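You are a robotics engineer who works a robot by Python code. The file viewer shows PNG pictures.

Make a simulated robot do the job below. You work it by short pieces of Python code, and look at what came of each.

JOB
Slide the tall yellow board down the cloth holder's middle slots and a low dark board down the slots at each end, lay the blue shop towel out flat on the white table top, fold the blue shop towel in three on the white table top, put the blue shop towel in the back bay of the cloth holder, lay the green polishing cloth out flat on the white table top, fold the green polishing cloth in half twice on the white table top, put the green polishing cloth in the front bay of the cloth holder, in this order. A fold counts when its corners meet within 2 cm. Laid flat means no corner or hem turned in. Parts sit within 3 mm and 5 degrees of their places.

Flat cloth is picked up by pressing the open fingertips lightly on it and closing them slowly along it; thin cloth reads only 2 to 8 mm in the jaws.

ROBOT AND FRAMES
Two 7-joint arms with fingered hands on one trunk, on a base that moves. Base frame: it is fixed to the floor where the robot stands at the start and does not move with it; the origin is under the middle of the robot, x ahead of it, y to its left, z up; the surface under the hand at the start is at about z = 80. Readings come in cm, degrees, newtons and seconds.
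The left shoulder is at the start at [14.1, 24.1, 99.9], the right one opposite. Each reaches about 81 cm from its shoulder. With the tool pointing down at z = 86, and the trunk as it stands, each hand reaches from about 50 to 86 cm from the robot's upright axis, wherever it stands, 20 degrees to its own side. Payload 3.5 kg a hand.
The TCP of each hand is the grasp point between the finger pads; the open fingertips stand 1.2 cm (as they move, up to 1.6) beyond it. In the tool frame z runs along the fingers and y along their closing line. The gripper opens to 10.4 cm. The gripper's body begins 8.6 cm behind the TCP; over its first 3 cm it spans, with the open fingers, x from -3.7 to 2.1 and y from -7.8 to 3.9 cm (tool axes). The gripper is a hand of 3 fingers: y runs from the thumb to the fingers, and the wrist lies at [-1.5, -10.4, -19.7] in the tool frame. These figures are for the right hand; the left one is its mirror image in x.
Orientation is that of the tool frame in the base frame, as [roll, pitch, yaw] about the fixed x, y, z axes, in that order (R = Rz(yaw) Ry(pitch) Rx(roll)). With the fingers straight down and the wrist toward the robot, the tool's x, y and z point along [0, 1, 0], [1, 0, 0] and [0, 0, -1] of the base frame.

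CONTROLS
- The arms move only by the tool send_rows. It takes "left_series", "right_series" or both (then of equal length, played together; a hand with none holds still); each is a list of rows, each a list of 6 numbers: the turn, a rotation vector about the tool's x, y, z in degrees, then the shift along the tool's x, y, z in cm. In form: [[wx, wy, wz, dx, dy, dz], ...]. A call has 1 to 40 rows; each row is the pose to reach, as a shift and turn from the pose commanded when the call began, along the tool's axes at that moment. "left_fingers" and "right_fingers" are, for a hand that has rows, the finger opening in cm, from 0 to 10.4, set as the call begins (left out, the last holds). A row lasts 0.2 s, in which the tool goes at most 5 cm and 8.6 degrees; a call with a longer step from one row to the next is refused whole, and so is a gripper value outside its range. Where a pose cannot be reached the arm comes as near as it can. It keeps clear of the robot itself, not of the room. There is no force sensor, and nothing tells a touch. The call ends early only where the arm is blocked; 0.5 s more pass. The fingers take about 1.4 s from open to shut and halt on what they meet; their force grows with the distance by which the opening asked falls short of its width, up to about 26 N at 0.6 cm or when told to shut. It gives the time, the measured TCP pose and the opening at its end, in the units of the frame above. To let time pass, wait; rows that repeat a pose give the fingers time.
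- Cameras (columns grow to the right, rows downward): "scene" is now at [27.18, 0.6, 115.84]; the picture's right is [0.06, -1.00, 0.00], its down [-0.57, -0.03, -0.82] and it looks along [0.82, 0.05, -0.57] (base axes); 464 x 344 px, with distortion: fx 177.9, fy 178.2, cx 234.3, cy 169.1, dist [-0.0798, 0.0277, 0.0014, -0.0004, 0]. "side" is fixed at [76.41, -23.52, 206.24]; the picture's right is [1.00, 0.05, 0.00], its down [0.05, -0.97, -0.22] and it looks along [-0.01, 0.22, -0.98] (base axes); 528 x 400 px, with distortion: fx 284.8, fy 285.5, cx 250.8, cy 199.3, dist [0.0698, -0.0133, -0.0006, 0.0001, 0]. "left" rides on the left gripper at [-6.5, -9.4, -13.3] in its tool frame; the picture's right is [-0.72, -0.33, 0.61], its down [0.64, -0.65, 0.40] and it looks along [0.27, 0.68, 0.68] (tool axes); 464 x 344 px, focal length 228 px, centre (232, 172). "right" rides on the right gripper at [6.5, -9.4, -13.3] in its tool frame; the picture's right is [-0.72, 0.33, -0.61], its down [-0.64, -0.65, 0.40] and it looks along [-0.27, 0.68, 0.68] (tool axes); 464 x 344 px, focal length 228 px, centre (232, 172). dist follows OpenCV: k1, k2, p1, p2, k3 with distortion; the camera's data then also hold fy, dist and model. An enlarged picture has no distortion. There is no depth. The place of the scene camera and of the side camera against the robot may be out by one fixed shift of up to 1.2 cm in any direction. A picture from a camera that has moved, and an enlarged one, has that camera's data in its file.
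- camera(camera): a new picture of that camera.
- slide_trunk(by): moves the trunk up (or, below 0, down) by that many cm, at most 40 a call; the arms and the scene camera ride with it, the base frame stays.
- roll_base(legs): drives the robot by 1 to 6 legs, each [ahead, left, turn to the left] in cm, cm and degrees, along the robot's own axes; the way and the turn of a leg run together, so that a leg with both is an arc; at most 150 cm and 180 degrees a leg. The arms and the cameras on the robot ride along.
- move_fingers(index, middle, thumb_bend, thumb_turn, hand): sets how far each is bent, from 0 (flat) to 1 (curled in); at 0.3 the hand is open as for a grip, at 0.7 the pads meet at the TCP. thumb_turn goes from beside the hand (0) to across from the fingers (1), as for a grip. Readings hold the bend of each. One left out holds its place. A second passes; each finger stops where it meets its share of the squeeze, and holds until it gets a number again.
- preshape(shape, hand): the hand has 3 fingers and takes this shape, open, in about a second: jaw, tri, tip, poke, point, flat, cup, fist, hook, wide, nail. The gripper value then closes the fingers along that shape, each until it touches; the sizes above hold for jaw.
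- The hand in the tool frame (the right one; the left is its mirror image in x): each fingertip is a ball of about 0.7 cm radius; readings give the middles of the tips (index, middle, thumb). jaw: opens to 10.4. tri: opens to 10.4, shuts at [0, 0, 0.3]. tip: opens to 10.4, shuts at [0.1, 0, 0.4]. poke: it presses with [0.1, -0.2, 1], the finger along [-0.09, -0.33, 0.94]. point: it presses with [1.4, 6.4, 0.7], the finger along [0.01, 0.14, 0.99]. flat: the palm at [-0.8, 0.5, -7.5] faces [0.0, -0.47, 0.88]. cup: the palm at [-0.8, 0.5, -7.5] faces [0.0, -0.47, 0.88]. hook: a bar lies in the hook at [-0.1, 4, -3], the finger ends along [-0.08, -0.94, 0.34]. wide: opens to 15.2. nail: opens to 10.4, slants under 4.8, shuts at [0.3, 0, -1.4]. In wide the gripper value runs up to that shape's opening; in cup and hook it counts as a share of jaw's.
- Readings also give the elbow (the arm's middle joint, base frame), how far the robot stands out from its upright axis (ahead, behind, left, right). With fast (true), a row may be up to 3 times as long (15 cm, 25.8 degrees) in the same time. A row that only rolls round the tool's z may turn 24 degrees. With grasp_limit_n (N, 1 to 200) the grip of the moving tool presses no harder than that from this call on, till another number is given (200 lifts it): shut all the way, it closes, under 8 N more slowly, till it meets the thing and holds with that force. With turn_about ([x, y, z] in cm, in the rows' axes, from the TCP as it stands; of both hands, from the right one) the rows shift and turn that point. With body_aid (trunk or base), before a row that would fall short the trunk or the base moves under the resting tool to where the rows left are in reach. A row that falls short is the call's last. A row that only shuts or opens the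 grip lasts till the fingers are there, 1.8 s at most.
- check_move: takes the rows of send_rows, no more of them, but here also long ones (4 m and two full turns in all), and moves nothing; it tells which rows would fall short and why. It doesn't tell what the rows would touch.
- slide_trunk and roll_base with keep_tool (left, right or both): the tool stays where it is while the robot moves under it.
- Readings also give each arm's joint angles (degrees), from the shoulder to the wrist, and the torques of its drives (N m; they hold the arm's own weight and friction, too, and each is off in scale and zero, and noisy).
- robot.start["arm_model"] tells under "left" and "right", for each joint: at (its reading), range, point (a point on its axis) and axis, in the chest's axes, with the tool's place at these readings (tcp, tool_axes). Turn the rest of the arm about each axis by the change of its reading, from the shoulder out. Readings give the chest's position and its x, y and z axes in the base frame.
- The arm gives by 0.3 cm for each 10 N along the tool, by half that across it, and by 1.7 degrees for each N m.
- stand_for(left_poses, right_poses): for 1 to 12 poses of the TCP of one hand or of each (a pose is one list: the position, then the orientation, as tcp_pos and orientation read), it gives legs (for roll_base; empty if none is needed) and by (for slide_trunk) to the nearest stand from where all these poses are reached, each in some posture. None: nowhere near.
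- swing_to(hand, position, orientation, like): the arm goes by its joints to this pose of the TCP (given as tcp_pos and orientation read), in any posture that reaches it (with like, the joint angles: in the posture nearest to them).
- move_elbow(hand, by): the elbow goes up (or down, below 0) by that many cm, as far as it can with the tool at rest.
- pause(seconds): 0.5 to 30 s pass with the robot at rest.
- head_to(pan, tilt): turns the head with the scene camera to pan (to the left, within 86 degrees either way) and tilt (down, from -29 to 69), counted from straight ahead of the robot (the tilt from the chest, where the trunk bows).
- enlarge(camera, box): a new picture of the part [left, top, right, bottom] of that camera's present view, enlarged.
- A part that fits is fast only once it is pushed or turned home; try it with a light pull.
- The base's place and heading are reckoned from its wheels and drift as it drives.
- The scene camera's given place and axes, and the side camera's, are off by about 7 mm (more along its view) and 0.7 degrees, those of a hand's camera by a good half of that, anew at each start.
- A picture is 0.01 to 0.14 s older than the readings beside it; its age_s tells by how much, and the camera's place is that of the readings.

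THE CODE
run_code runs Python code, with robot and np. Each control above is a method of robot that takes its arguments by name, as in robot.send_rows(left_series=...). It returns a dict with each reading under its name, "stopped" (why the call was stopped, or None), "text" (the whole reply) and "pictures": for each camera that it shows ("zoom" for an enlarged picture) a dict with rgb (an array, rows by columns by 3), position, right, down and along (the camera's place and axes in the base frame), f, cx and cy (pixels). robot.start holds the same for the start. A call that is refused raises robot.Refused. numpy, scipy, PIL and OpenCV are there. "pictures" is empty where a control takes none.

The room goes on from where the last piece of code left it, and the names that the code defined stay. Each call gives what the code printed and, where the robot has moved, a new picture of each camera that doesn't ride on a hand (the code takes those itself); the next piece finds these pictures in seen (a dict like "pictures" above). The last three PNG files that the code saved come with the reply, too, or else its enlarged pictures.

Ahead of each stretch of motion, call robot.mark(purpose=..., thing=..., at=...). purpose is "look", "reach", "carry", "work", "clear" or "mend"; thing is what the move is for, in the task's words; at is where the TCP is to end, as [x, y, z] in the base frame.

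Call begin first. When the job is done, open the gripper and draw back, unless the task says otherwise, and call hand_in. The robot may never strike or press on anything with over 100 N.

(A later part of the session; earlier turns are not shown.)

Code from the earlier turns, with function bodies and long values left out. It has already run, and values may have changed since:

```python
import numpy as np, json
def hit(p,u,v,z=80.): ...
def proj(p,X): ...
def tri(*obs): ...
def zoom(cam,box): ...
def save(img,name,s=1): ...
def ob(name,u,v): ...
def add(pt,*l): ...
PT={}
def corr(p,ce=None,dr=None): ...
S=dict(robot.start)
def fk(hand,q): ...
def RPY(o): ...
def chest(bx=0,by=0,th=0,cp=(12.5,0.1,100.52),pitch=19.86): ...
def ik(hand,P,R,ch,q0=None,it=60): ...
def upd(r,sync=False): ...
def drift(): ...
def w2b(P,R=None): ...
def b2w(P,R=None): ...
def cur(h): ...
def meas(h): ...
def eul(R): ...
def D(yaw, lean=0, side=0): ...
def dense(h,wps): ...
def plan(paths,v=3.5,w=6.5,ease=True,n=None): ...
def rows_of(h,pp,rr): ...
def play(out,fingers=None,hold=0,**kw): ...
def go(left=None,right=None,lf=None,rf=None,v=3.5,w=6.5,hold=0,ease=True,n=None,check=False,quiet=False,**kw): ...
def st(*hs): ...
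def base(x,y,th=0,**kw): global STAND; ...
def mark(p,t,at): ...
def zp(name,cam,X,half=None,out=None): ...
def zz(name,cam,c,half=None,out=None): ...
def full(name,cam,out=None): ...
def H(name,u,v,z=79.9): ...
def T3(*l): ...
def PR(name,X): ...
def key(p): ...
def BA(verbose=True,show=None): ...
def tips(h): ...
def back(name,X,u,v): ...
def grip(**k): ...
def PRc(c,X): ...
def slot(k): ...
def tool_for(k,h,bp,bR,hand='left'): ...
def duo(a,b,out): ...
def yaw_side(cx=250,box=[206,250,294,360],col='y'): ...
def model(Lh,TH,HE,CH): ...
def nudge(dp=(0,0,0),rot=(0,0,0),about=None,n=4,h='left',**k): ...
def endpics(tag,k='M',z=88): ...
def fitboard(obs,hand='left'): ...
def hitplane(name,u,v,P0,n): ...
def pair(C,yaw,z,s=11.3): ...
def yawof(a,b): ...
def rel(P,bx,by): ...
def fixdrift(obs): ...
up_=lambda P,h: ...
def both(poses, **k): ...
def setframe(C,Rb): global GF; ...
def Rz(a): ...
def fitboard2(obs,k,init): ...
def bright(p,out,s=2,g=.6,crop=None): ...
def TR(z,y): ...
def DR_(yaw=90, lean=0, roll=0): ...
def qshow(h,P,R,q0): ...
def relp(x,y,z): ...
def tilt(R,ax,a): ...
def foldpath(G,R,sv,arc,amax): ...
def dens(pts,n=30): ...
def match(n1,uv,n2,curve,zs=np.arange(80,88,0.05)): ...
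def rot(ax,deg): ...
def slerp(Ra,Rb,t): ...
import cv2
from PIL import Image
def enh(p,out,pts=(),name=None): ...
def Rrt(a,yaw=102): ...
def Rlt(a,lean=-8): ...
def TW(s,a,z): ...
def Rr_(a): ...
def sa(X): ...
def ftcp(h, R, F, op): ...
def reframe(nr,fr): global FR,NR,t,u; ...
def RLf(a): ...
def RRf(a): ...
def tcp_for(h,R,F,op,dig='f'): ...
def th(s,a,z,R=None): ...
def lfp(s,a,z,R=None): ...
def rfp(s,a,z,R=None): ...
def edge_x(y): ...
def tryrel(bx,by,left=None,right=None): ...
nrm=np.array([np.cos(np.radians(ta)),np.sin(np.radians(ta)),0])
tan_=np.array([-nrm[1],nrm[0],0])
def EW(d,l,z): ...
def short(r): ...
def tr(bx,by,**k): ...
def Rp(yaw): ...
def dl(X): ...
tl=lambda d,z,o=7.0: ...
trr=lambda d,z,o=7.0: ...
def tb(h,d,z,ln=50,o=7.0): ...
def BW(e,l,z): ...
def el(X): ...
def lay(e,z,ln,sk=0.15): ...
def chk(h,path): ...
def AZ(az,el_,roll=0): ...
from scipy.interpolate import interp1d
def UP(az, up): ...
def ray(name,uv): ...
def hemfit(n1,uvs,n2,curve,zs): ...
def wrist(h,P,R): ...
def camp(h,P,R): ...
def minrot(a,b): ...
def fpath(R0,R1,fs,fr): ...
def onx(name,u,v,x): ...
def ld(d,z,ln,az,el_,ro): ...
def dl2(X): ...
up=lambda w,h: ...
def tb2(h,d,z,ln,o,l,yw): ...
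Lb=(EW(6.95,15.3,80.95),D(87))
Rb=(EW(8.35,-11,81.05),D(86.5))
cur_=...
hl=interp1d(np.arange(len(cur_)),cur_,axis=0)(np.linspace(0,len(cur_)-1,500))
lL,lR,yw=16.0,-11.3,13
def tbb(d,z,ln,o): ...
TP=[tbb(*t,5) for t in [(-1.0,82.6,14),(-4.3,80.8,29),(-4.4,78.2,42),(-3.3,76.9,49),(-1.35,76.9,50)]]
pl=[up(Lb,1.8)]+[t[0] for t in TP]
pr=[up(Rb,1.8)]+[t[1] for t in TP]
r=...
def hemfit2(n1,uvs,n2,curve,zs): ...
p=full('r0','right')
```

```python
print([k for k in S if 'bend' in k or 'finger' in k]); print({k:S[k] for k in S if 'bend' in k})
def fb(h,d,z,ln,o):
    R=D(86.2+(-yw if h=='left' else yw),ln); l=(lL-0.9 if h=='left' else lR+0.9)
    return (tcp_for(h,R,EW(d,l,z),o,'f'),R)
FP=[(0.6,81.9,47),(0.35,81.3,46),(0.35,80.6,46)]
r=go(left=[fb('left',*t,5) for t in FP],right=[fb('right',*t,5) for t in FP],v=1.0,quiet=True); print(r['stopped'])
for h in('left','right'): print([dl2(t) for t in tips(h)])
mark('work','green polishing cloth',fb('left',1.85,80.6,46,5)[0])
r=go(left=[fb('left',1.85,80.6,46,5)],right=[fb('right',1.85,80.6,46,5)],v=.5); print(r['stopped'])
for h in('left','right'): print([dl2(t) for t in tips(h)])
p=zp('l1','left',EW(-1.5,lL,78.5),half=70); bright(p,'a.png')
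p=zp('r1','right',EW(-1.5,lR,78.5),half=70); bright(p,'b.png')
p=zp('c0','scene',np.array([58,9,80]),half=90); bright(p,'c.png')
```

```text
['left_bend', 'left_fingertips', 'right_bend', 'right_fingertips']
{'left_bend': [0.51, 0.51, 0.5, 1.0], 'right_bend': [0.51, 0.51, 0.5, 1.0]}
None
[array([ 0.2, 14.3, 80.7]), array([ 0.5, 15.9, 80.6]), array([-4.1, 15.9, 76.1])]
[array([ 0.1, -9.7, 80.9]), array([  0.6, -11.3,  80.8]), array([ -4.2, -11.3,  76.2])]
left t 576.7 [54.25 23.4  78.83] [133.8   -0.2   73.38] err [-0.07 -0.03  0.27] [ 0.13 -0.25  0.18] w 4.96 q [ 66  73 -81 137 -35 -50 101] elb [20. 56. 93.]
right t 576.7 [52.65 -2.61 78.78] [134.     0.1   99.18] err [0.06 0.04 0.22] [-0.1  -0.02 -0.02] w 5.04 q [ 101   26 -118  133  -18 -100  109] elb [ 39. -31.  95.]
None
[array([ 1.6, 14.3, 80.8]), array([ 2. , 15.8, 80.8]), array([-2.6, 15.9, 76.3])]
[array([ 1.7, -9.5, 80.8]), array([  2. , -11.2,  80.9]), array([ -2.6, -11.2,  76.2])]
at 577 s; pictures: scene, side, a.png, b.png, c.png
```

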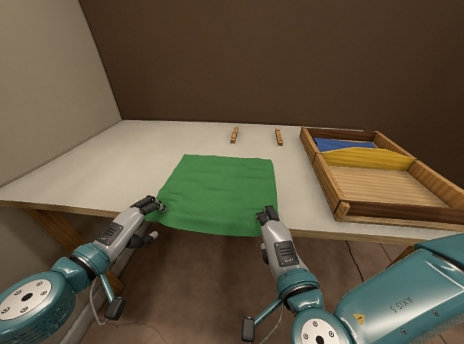

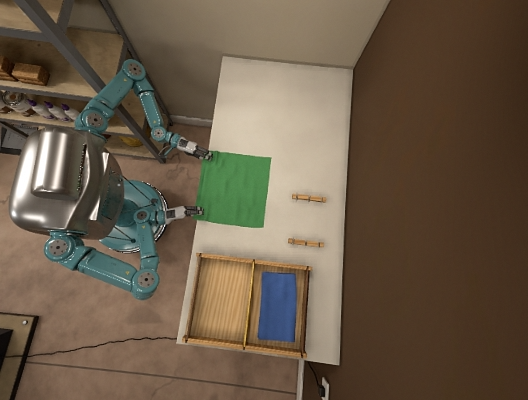

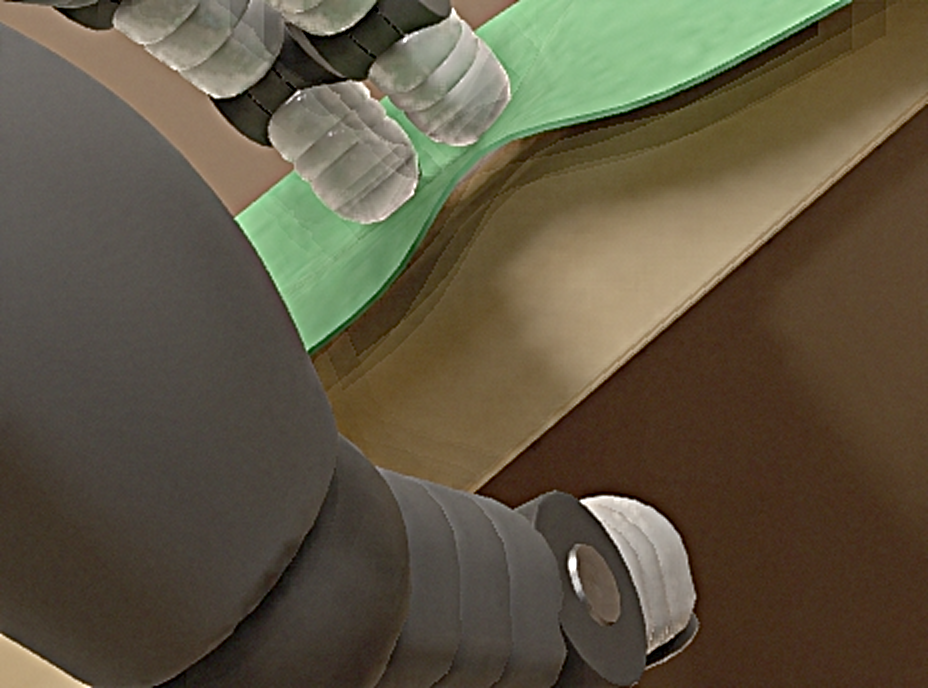

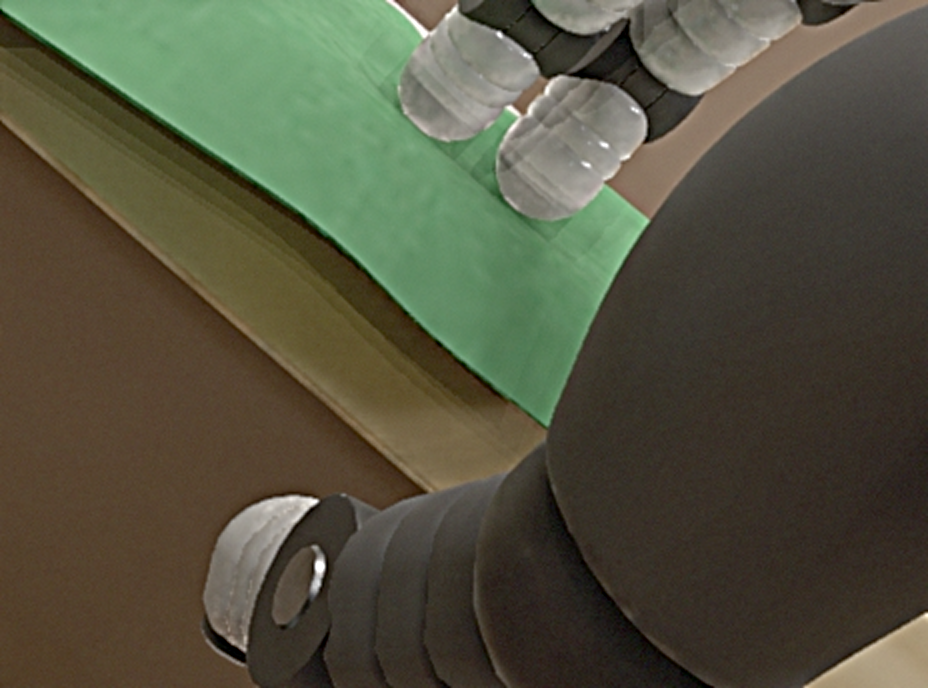

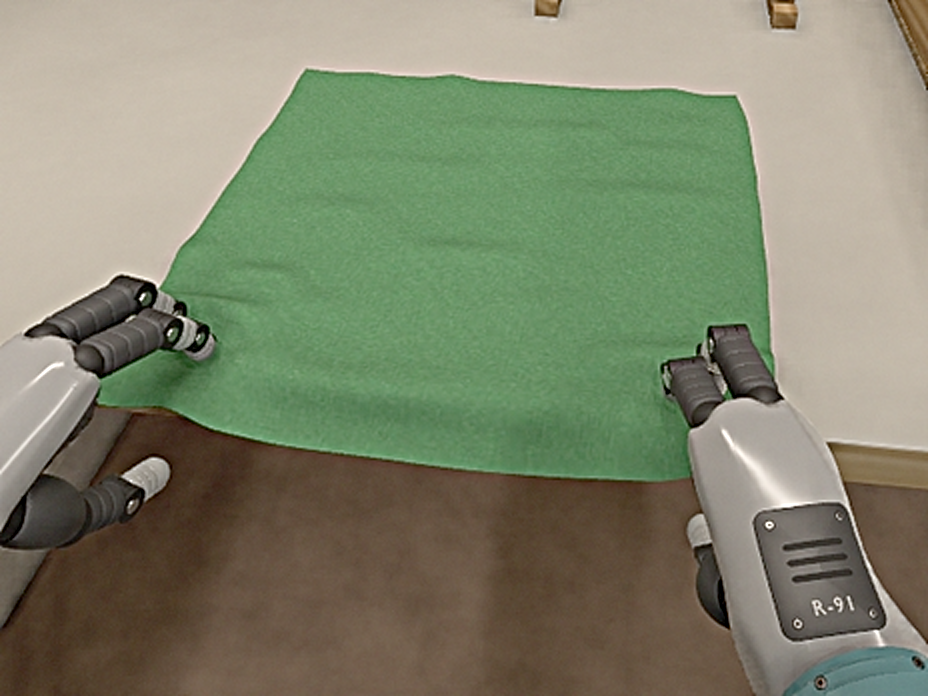

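```python
hemfit2('l1',[(315,350),(380,295),(425,235),(465,175),(520,138),(620,113),(750,50)],'c0',[(60,402),(100,404),(160,407),(190,420),(215,433),(270,447),(340,455)],np.arange(77,82,.05))
hemfit2('r1',[(545,425),(480,378),(410,320),(340,248),(250,180),(120,98)],'c0',[(500,472),(560,476),(620,480),(690,481),(760,484)],np.arange(77,82,.05))
for h,n in (('left','l1'),('right','r1')):
    P,R=meas(h); print(h,[dl2(P+R@np.array([0,-y,0.26])).tolist() for y in (3.3,2,1.4,0.8)])
print('bottom edge',[dl2(H('l1',*uv,z=77.06)) for uv in ((480,485),(700,300))],[dl2(H('r1',*uv,z=77.06)) for uv in ((430,490),(200,293))])
```

```text
(315, 350) 2.3 [-1.5 17.3 79.5]
(380, 295) 2.7 [-1.1 16.4 79.4]
(425, 235) 1.2 [-1.5 15.6 79.6]
(465, 175) 5.6 [-1.4 14.8 79.8]
(520, 138) 1.3 [-2.  14.  79.8]
(620, 113) 1.2 [-2.  13.  79.3]
(750, 50) 2.7 [-2.4 11.6 79. ]
(545, 425) 1.5 [ -1.8 -12.5  78.5]
(480, 378) 0.7 [ -1.7 -11.6  78.4]
(410, 320) 0.8 [ -1.9 -10.6  78.4]
(340, 248) 1.2 [-1.9 -9.5 78.5]
(250, 180) 0.9 [-2.1 -8.3 78.4]
(120, 98) 1.2 [-2.1 -6.7 78.2]
left [[-2.7, 15.9, 76.3], [-1.9, 15.6, 77.2], [-1.5, 15.6, 77.6], [-1.1, 15.5, 78.1]]
right [[-2.6, -11.2, 76.2], [-1.8, -11.0, 77.2], [-1.3, -10.8, 77.6], [-0.9, -10.8, 78.0]]
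bottom edge [array([-0.9, 17.1, 77.1]), array([-1.1, 13.8, 77.1])] [array([ -1.5, -12.1,  77.1]), array([-1.5, -8.7, 77.1])]
at 577 s; pictures: none, as the robot has not moved
```

```python
mark('reach','green polishing cloth',EW(-1.3,lL,80.5))
r=upd(robot.move_fingers(thumb_bend=0.685,hand='left')); print(r['stopped'])
r=upd(robot.move_fingers(thumb_bend=0.668,hand='right')); print(r['stopped'])
for h in('left','right'): print([dl2(t) for t in tips(h)],S[h+'_bend'])
p=zp('l1','left',EW(-1.5,lL,78.5),half=70); bright(p,'a.png')
p=zp('r1','right',EW(-1.5,lR,78.5),half=70); bright(p,'b.png')
```

```text
None
None
[array([ 1.6, 14.3, 80.8]), array([ 2. , 15.9, 80.9]), array([-1.3, 15.3, 77.7])] [0.51, 0.5, 0.68, 1.0]
[array([ 1.7, -9.5, 80.8]), array([  2. , -11.2,  80.9]), array([ -1.4, -10.8,  77.6])] [0.5, 0.51, 0.67, 1.0]
at 579 s; pictures: scene, side, a.png, b.png
```

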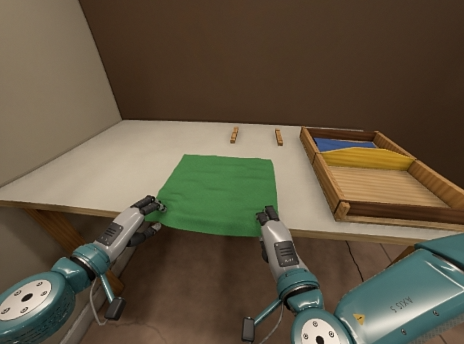

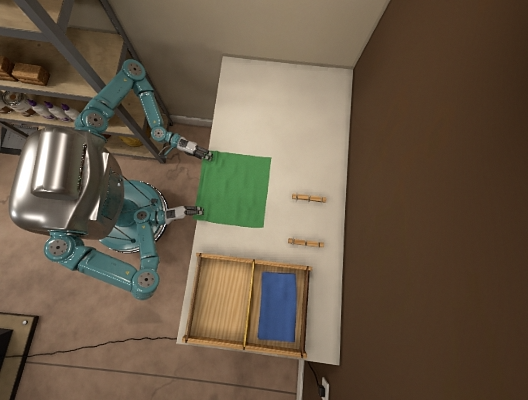

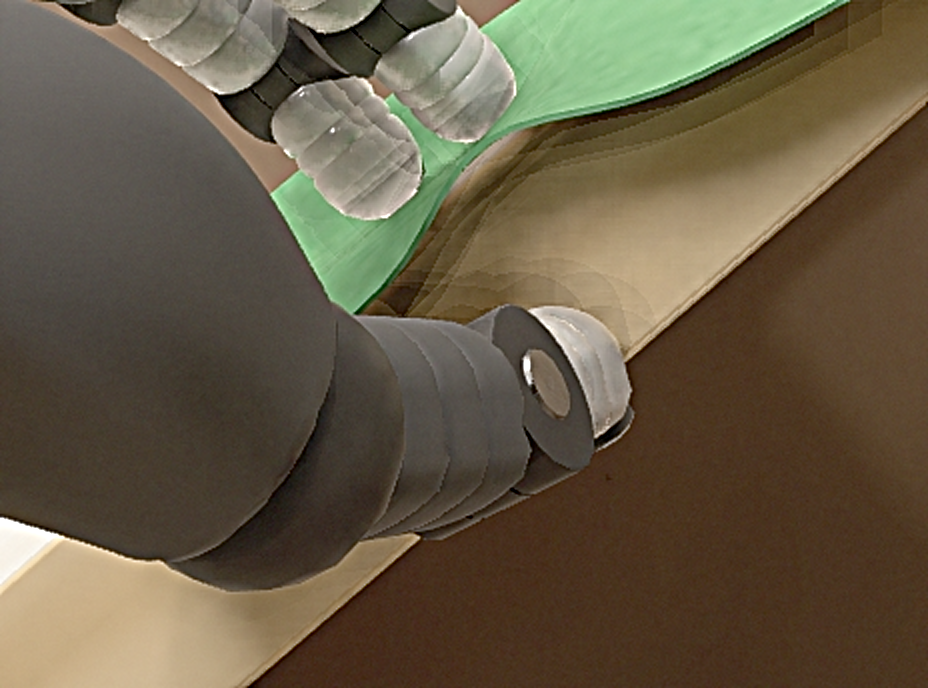

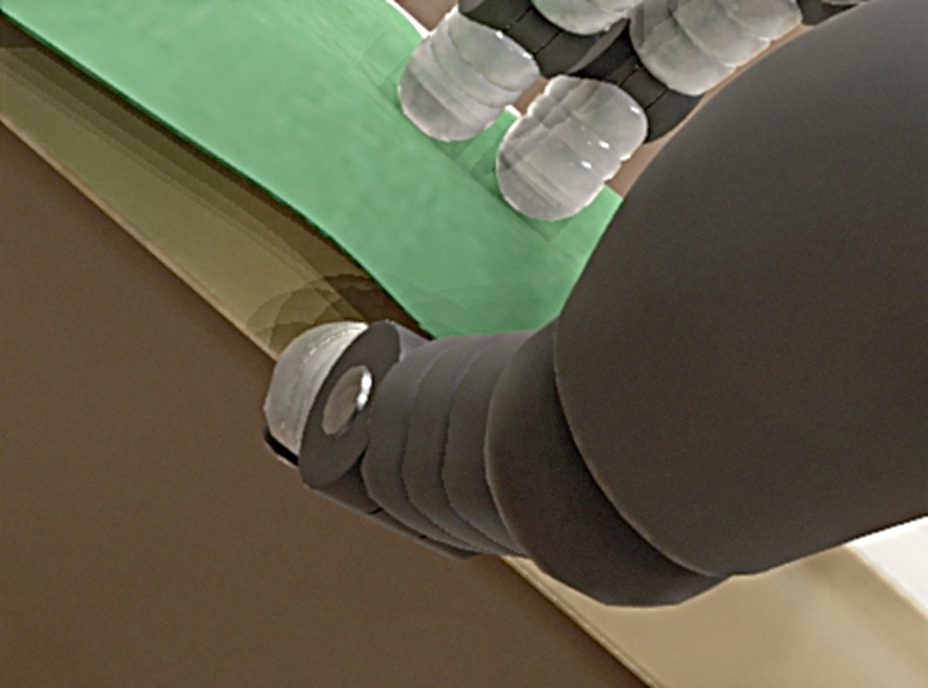

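```python
Pl,Rl_=cur('left'); Pr,Rr_=cur('right')
d1=lambda a,b:nrm*a+np.array([0,0,b])
r=go(left=[(Pl+d1(-.05,1.1),Rl_),(Pl+d1(-.45,2.2),Rl_)],right=[(Pr+d1(-.1,1.0),Rr_),(Pr+d1(-.55,2.3),Rr_)],n=4); print(r['stopped'])
for h in('left','right'): print([dl2(t) for t in tips(h)],S[h+'_bend'])
p=zp('l1','left',EW(-1.5,lL,80),half=70); bright(p,'a.png')
p=zp('r1','right',EW(-1.5,lR,80),half=70); bright(p,'b.png')
p=zp('c0','scene',np.array([58,9,80]),half=90); bright(p,'c.png')
```

```text
left t 580.1 [53.75 23.36 80.68] [134.2   -0.1   73.28] err [-0.12 -0.1  -0.08] [0.15 0.16 0.08] w 2.71 q [ 68  75 -80 140 -30 -51  98] elb [19. 56. 94.]
right t 580.1 [51.91 -2.65 81.03] [134.     0.1   99.38] err [-0.13 -0.03  0.17] [-0.1  -0.02  0.18] w 3.05 q [ 103   26 -117  136  -15 -102  107] elb [ 39. -32.  95.]
None
[array([ 1.1, 14.2, 82.7]), array([ 1.6, 15.8, 82.7]), array([-1.8, 15.2, 79.6])] [0.51, 0.51, 0.68, 1.0]
[array([ 1. , -9.6, 83. ]), array([  1.3, -11.2,  83.1]), array([ -2.1, -10.8,  79.9])] [0.5, 0.51, 0.67, 1.0]
at 580 s; pictures: scene, side, a.png, b.png, c.png
```

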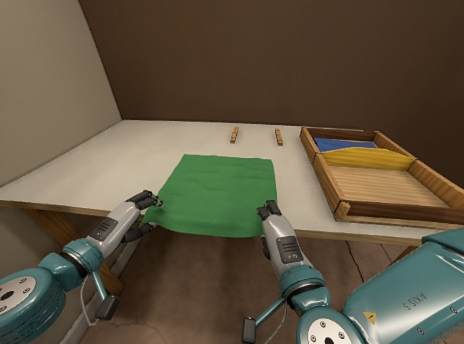

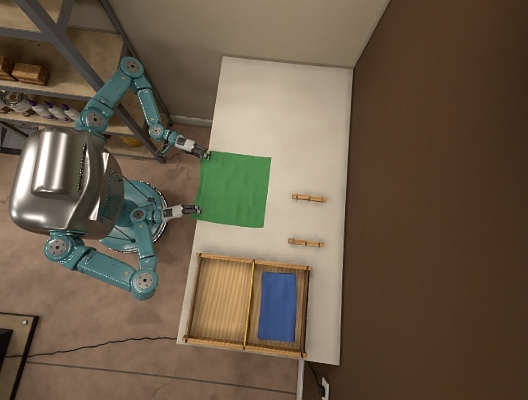

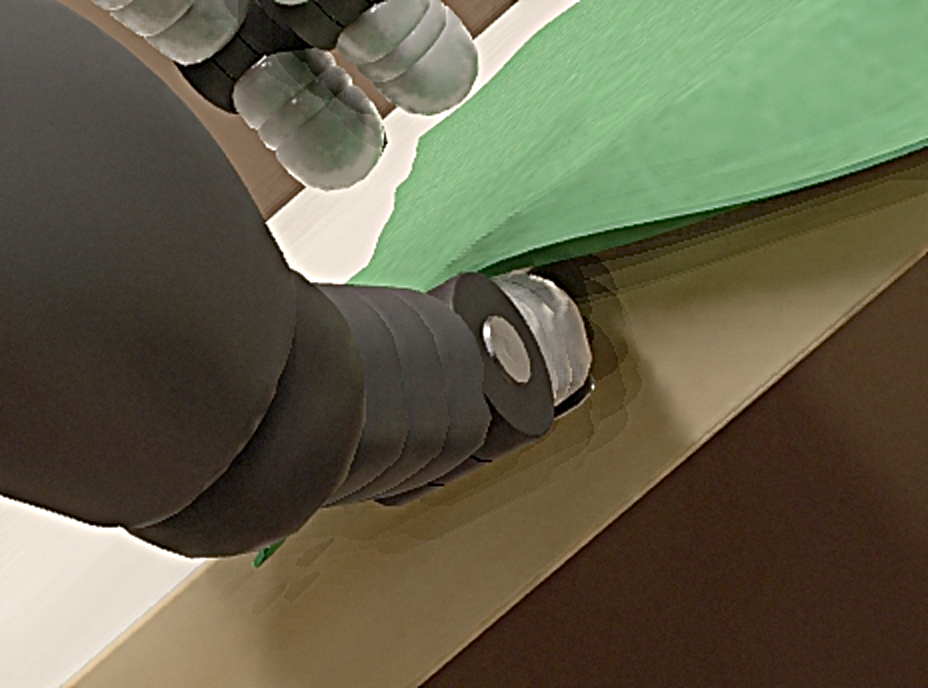

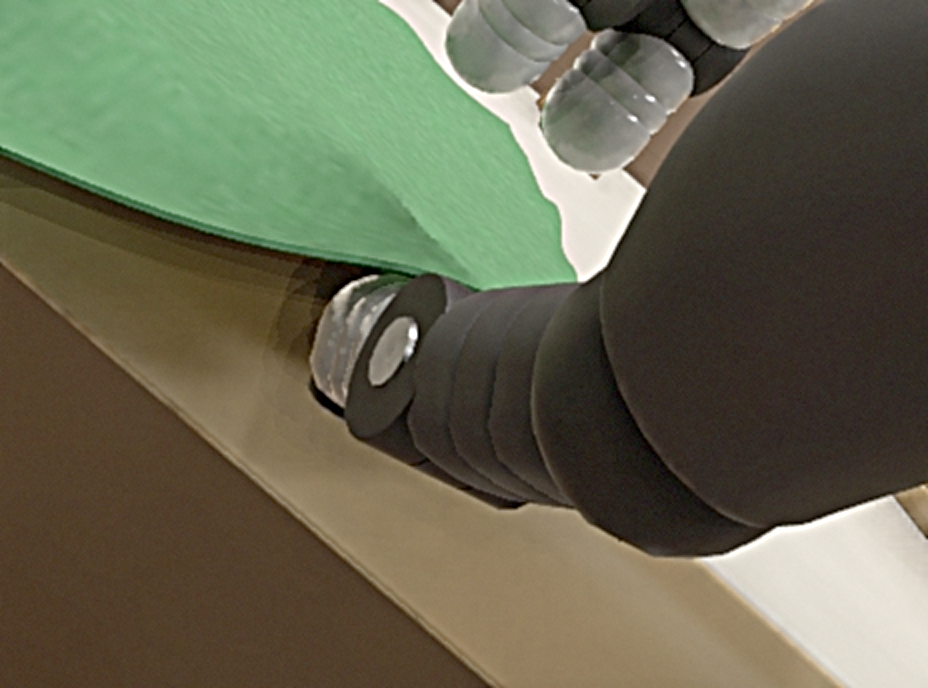

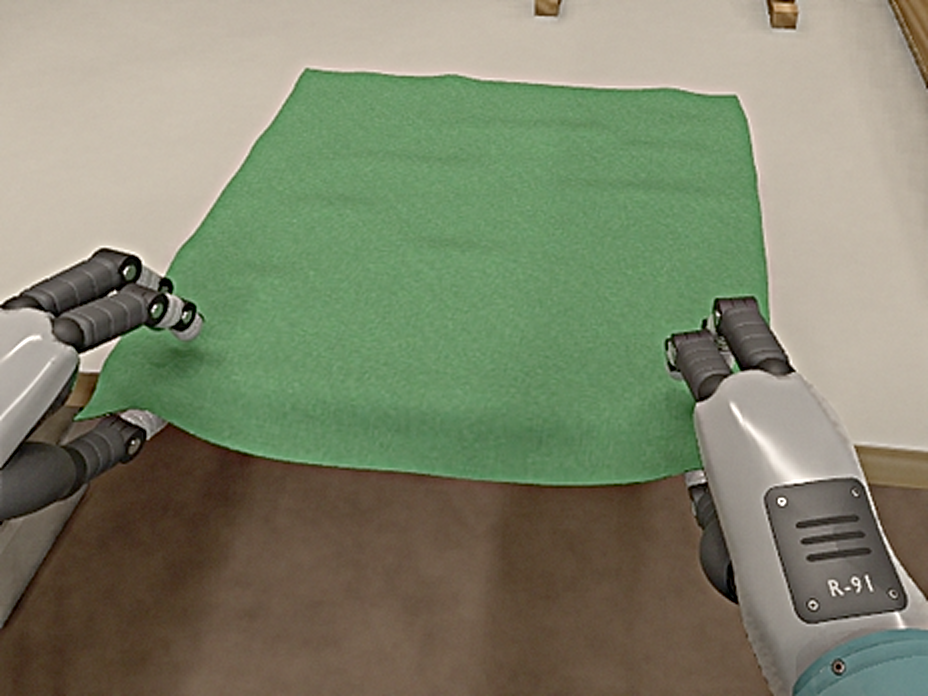

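```python
Pl,Rl_=cur('left'); Pr,Rr_=cur('right')
r=go(left=[(Pl+d1(.05,.45),Rl_)],right=[(Pr+d1(0,.05),Rr_)],lf=0,rf=0,n=4); print(r['stopped'])
for h in('left','right'): print([dl2(t) for t in tips(h)],S[h+'_bend'])
p=zp('l1','left',EW(-1.5,lL,80),half=70); bright(p,'a.png')
p=zp('r1','right',EW(-1.5,lR,80),half=70); bright(p,'b.png')
p=zp('s0','side',np.array([66,9,81]),half=58); bright(p,'c.png')
```

```text
left t 582.7 [53.78 23.34 81.38] [134.1   -0.2   73.28] err [-0.14 -0.11  0.17] [0.22 0.04 0.08] w 0.02 q [ 68  75 -79 141 -28 -51  97] elb [19. 56. 94.]
right t 582.7 [51.94 -2.64 81.07] [134.     0.1   99.28] err [-0.1  -0.02  0.16] [-0.1  -0.02  0.08] w 0.0 q [ 103   26 -117  136  -15 -102  107] elb [ 39. -32.  95.]
None
[array([-0.8, 14.5, 81.3]), array([-0.2, 16.2, 81.4]), array([-1.2, 15.4, 80.7])] [0.7, 0.7, 0.32, 1.0]
[array([ -0.5, -10. ,  81.4]), array([ -0.6, -11.7,  81. ]), array([ -1.4, -10.8,  80.5])] [0.69, 0.71, 0.7, 1.0]
at 584 s; pictures: scene, side, a.png, b.png, c.png
```

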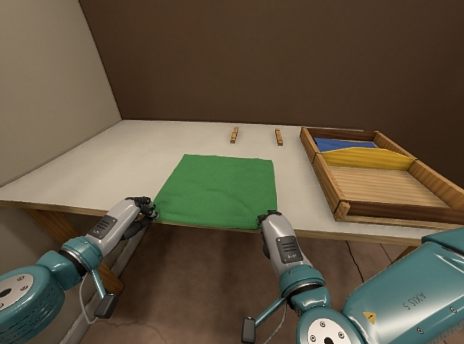

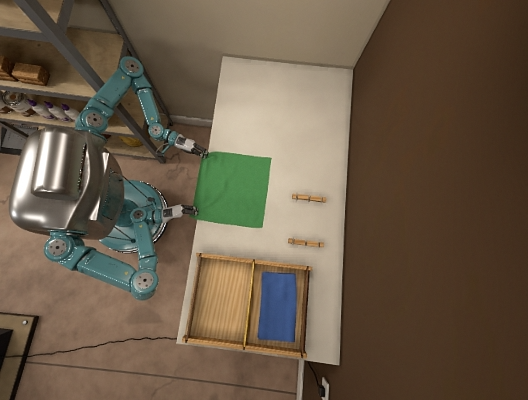

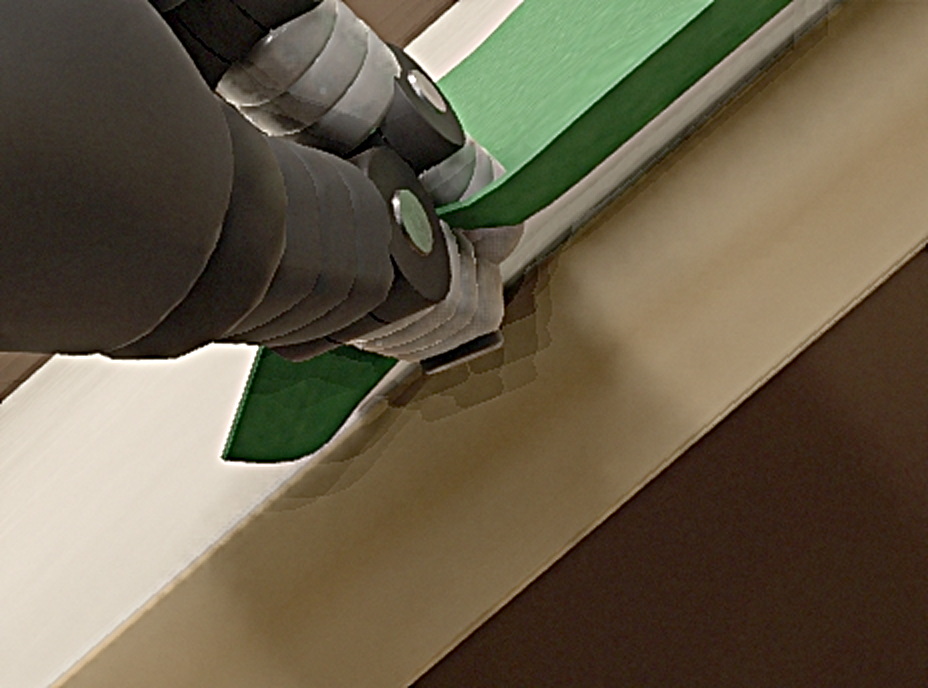

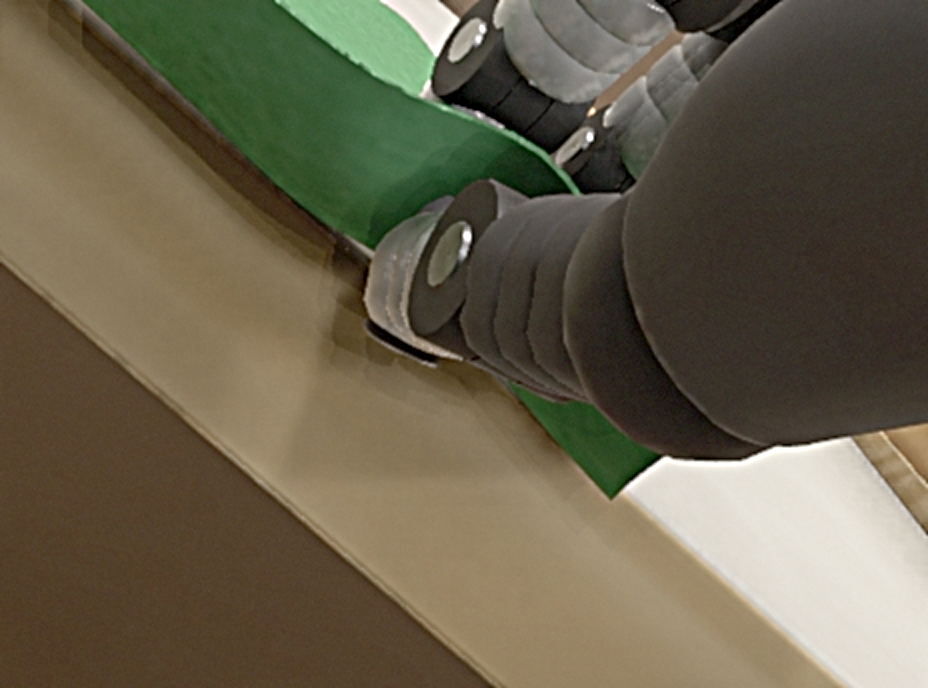

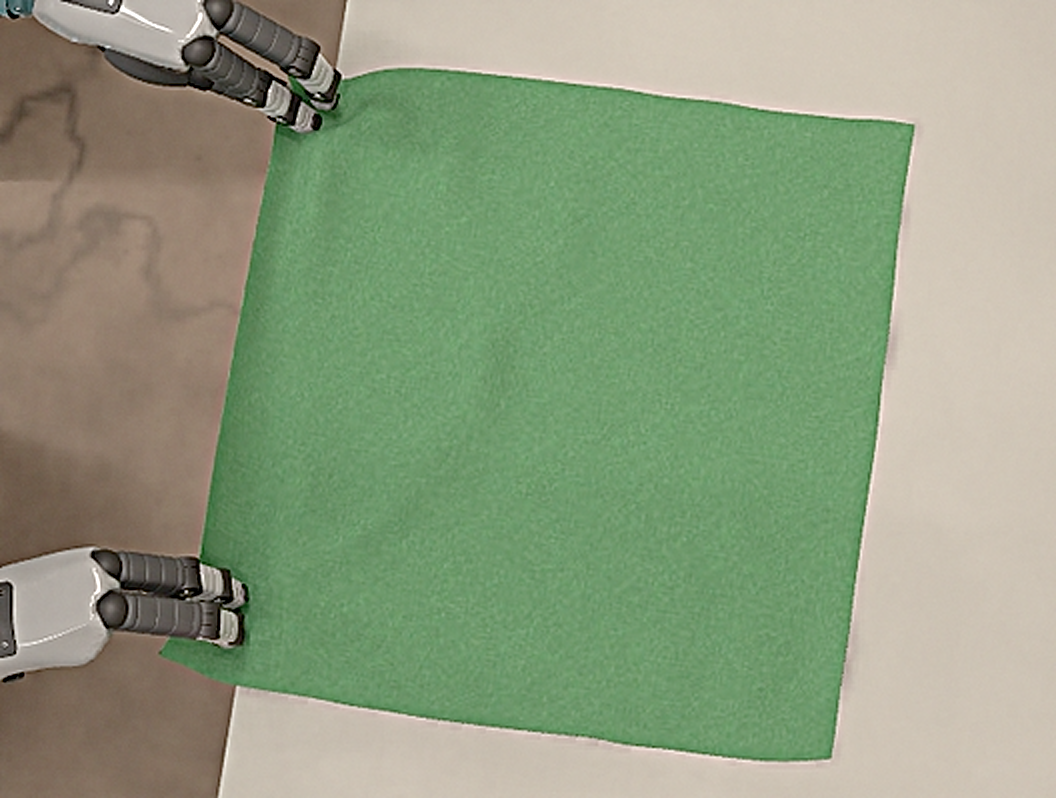

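```python
print(S['left_fingertips'],S['right_fingertips'])
p=zp('l1','left',EW(-1.0,15.3,81),half=38); bright(p,'a.png')
p=zp('c1','scene',EW(-1.0,15.3,81),half=20); bright(p,'b.png')
p=zp('s1','side',EW(-1.0,15.3,81),half=14); bright(p,'c.png')
```

```text
[[-0.68, 0.32, 0.39], [1.11, 0.51, 0.56], [0.11, -0.57, 0.42]] [[0.6, 0.84, 0.44], [-1.06, 0.25, 0.39], [-0.05, -0.48, 0.28]]
at 584 s; pictures: a.png, b.png, c.png
```

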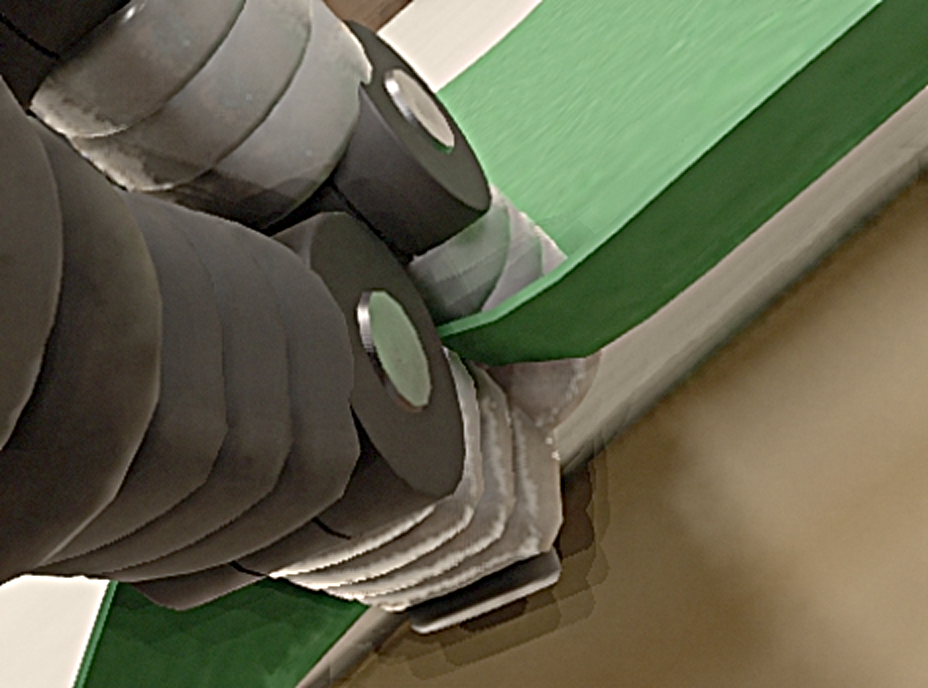

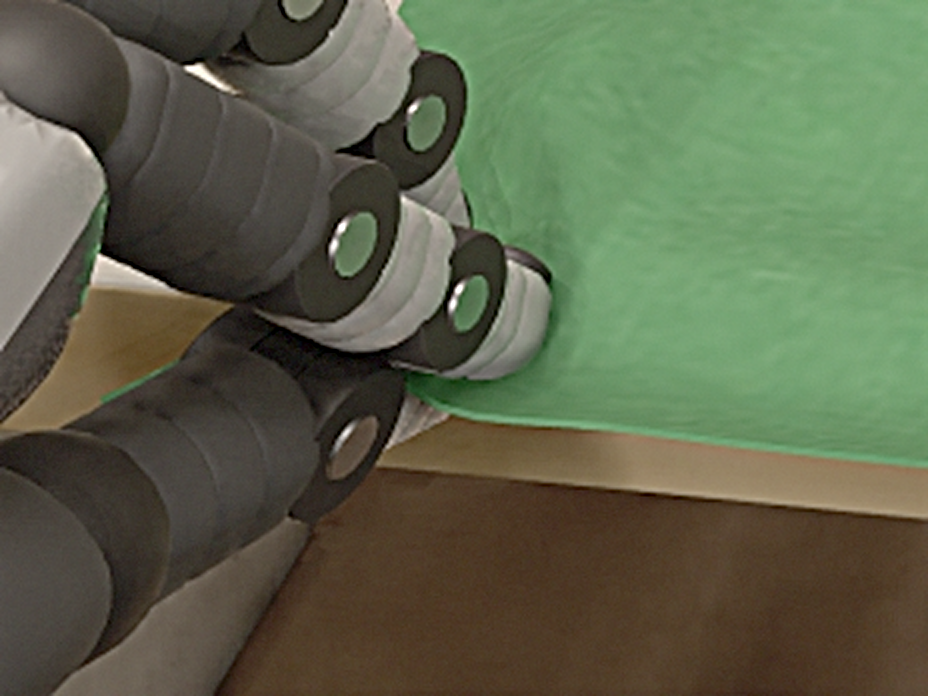

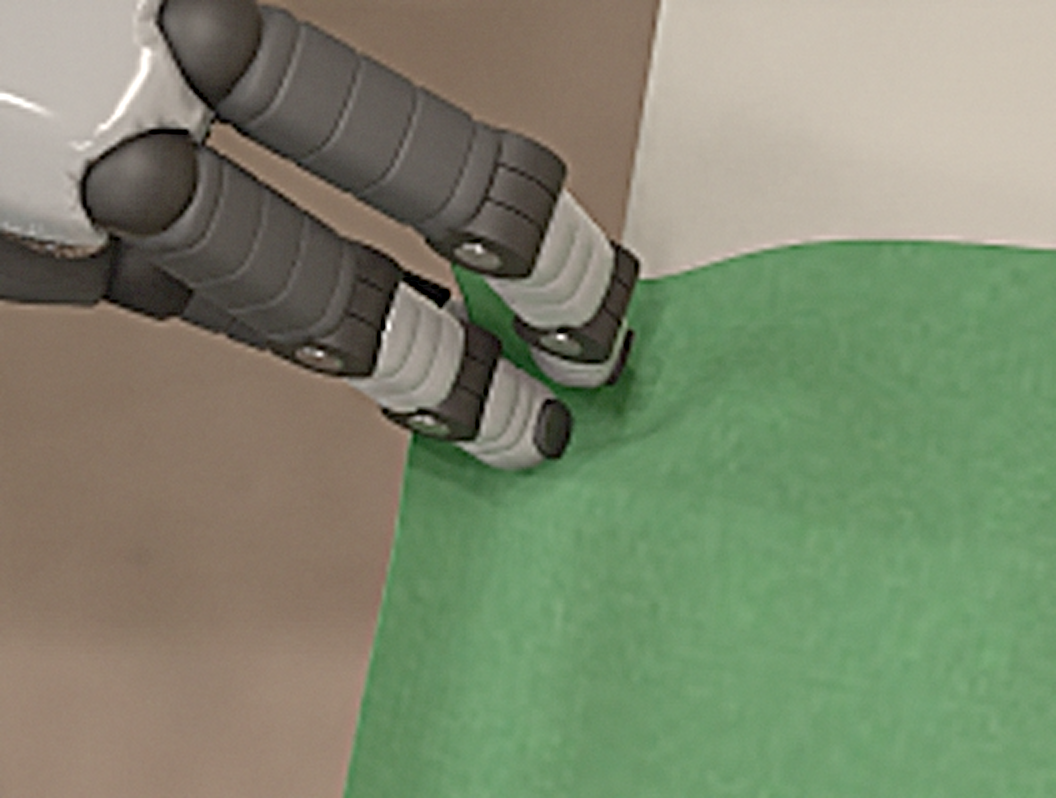

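```python
G0={h:cur(h) for h in('left','right')}; l0={h:dl(G0[h][0])[1] for h in G0}; print({h:dl2(G0[h][0]) for h in G0})
def fp(h,d,z,ln,sp=0.25,ln0=46):
    return (EW(d,l0[h]+(sp if h=='left' else -sp),z),rot(tan_,ln0-ln)@G0[h][1])
print(fp('left',0,0,0)[1][:,2],fp('left',0,0,0)[1][:,1])
F1=[(0.8,85.0,39),(4.0,89.2,27),(6.8,91.2,16)]
pl=[fp('left',d+.3,z,ln) for d,z,ln in F1]; pr=[fp('right',d-.3,z,ln) for d,z,ln in F1]
r=go(left=pl,right=pr,check=True)
if r['text'].startswith('every row'):
    mark('work','green polishing cloth',EW(28,l0['left'],82))
    r=go(left=pl,right=pr,v=2.0); print(r['stopped'])
    p=zp('s0','side',np.array([66,9,83]),half=58); bright(p,'a.png')
    p=full('l0','left'); bright(p,'b.png')
    p=full('r0','right'); bright(p,'c.png')
```

```text
{'left': array([-1. , 15.4, 81.2]), 'right': array([ -1.2, -10.7,  80.9])}
[-0.02 -0.16 -0.99] [ 0.98 -0.22  0.01]
check 6 every row is in reach
left fingertips at the last pose, as now bent (base frame): [[60.7, 24.6, 91.0], [61.5, 25.8, 90.8], [60.4, 25.4, 90.7]]
right fingertips at the last pose, as now bent (base frame): [[59.6, -0.7, 91.3], [59.4, -2.6, 90.9], [58.5, -1.5, 90.9]]
left t 585.7 [62.12 22.92 91.29] [163.2    6.5   74.78] err [ 0.07 -0.24  0.09] [-0.08 -0.14 -0.1 ] w 0.02 q [108  60 -75 115  61 -60  51] elb [ 28.  53. 100.]
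right t 585.7 [59.79 -3.27 91.38] [163.4   -6.4   97.58] err [0.1  0.11 0.18] [-0.06  0.03  0.07] w 0.0 q [122  33 -90 115  50 -74  84] elb [ 38. -34. 106.]
None
at 586 s; pictures: scene, side, a.png, b.png, c.png
```

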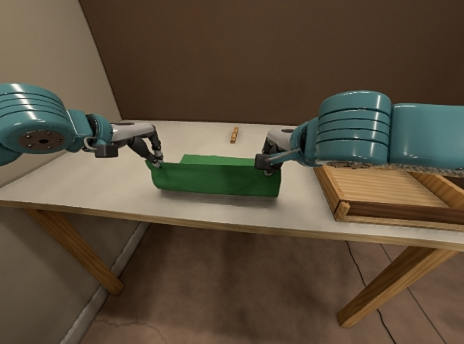

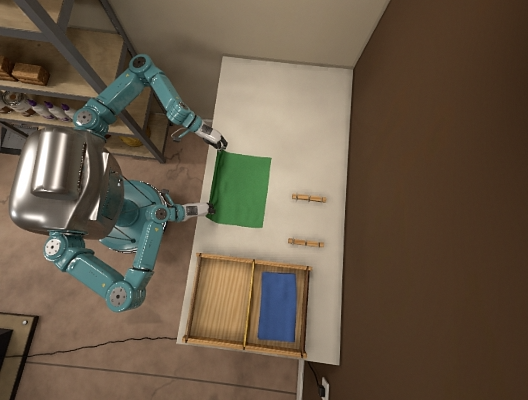

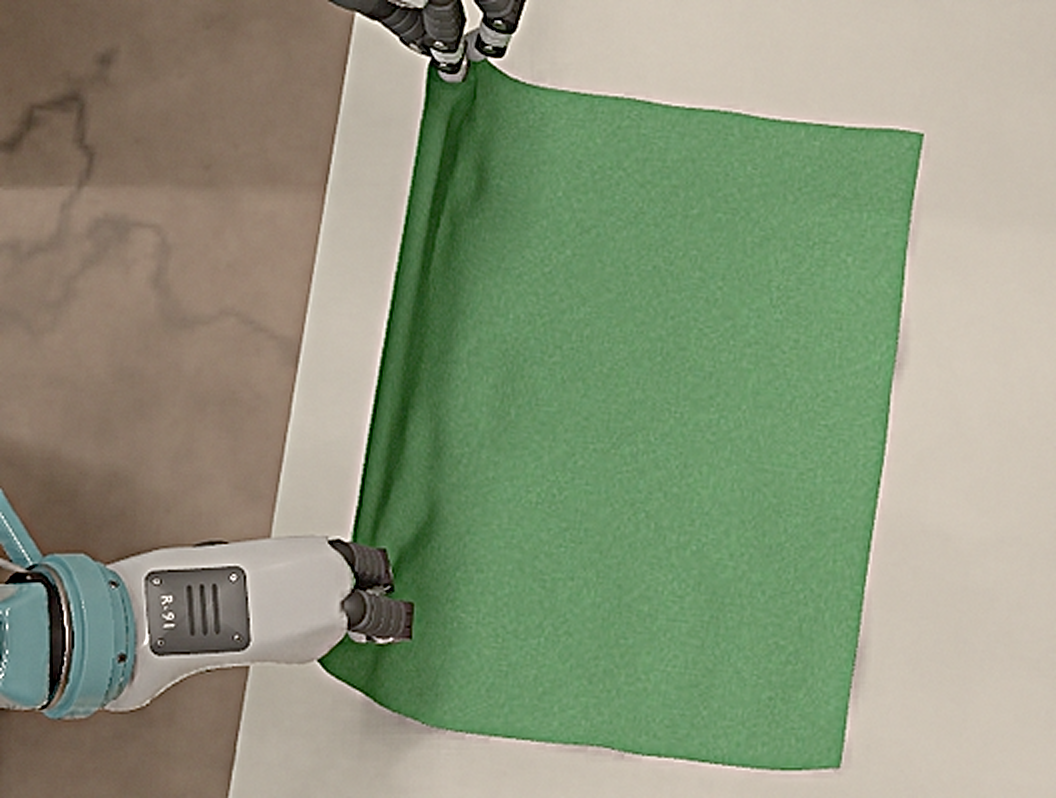

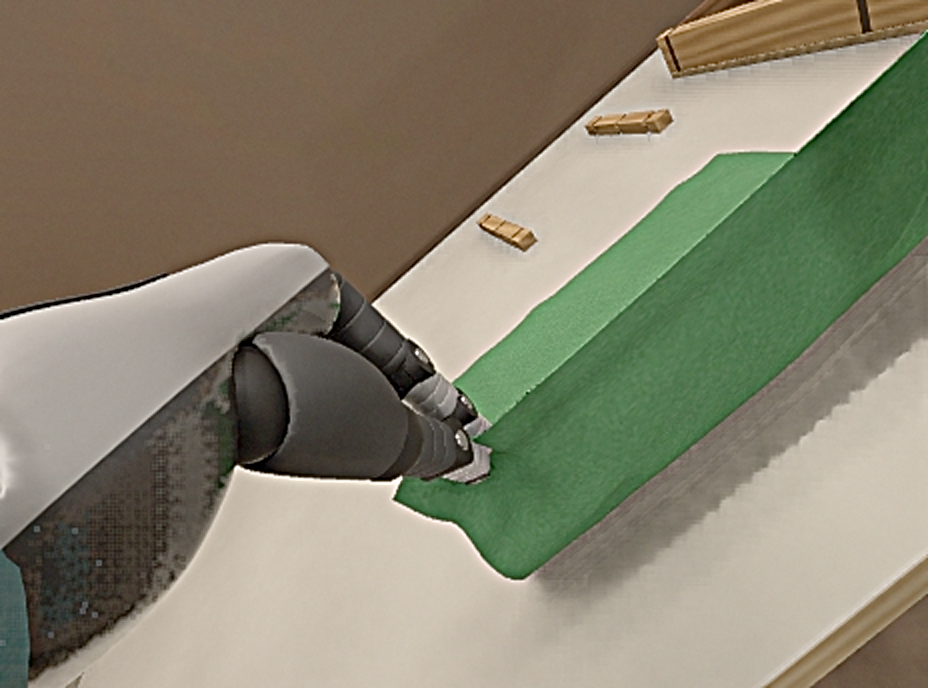

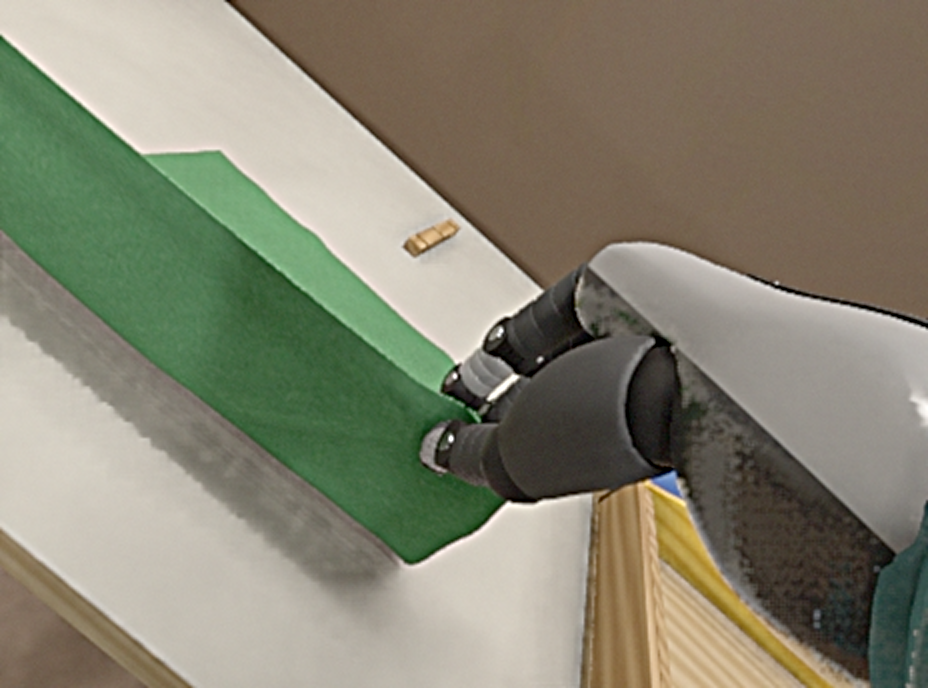

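```python
b0=b2w(np.array([*S['robot x, y, heading'][:2],0])); print(b0)
tgt=b0+nrm*11
r=base(tgt[0],tgt[1],S['robot x, y, heading'][2]); print(r['stopped']); st()
print({h:dl2(meas(h)[0]) for h in G0})
def marks(keys):
    for k,o in zip(keys,('a.png','b.png','c.png')):
        p=zp('m'+k,'scene',PT[k],half=20)
        im=cv2.resize(p['rgb'],None,fx=2,fy=2,interpolation=cv2.INTER_CUBIC); im=(255*(im/255.)**.7).astype(np.uint8)
        u,v=np.array(PR('m'+k,PT[k])).ravel()[:2]; print(k,u,v); cv2.circle(im,(int(u),int(v)),4,(0,255,255),-1); Image.fromarray(im).save(o)
marks(['K1','HB'])
p=zp('s0','side',np.array([70,9,83]),half=58); bright(p,'c.png')
```

```text
[-2.15  2.74  0.  ]
base [7.98, 3.42, 0.4] chest [20.28, 3.26, 100.93]
None
left t 587.2 [72.77 22.36 91.31] [163.1    6.5   74.98] err [0. 0. 0.] [0. 0. 0.] w 0.02 q [108  60 -75 115  61 -60  51] elb [ 39.  52. 100.]
right t 587.2 [70.43 -3.76 91.44] [163.5   -6.5   97.78] err [0. 0. 0.] [0. 0. 0.] w 0.0 q [122  33 -90 115  50 -74  84] elb [ 48. -35. 106.]
{'left': array([17.8, 15.6, 91.3]), 'right': array([ 17.2, -10.6,  91.4])}
K1 471.2426714619743 353.5605860326094
HB 465.9557786649211 334.1607361838219
at 588 s; pictures: scene, side, a.png, b.png, c.png
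```

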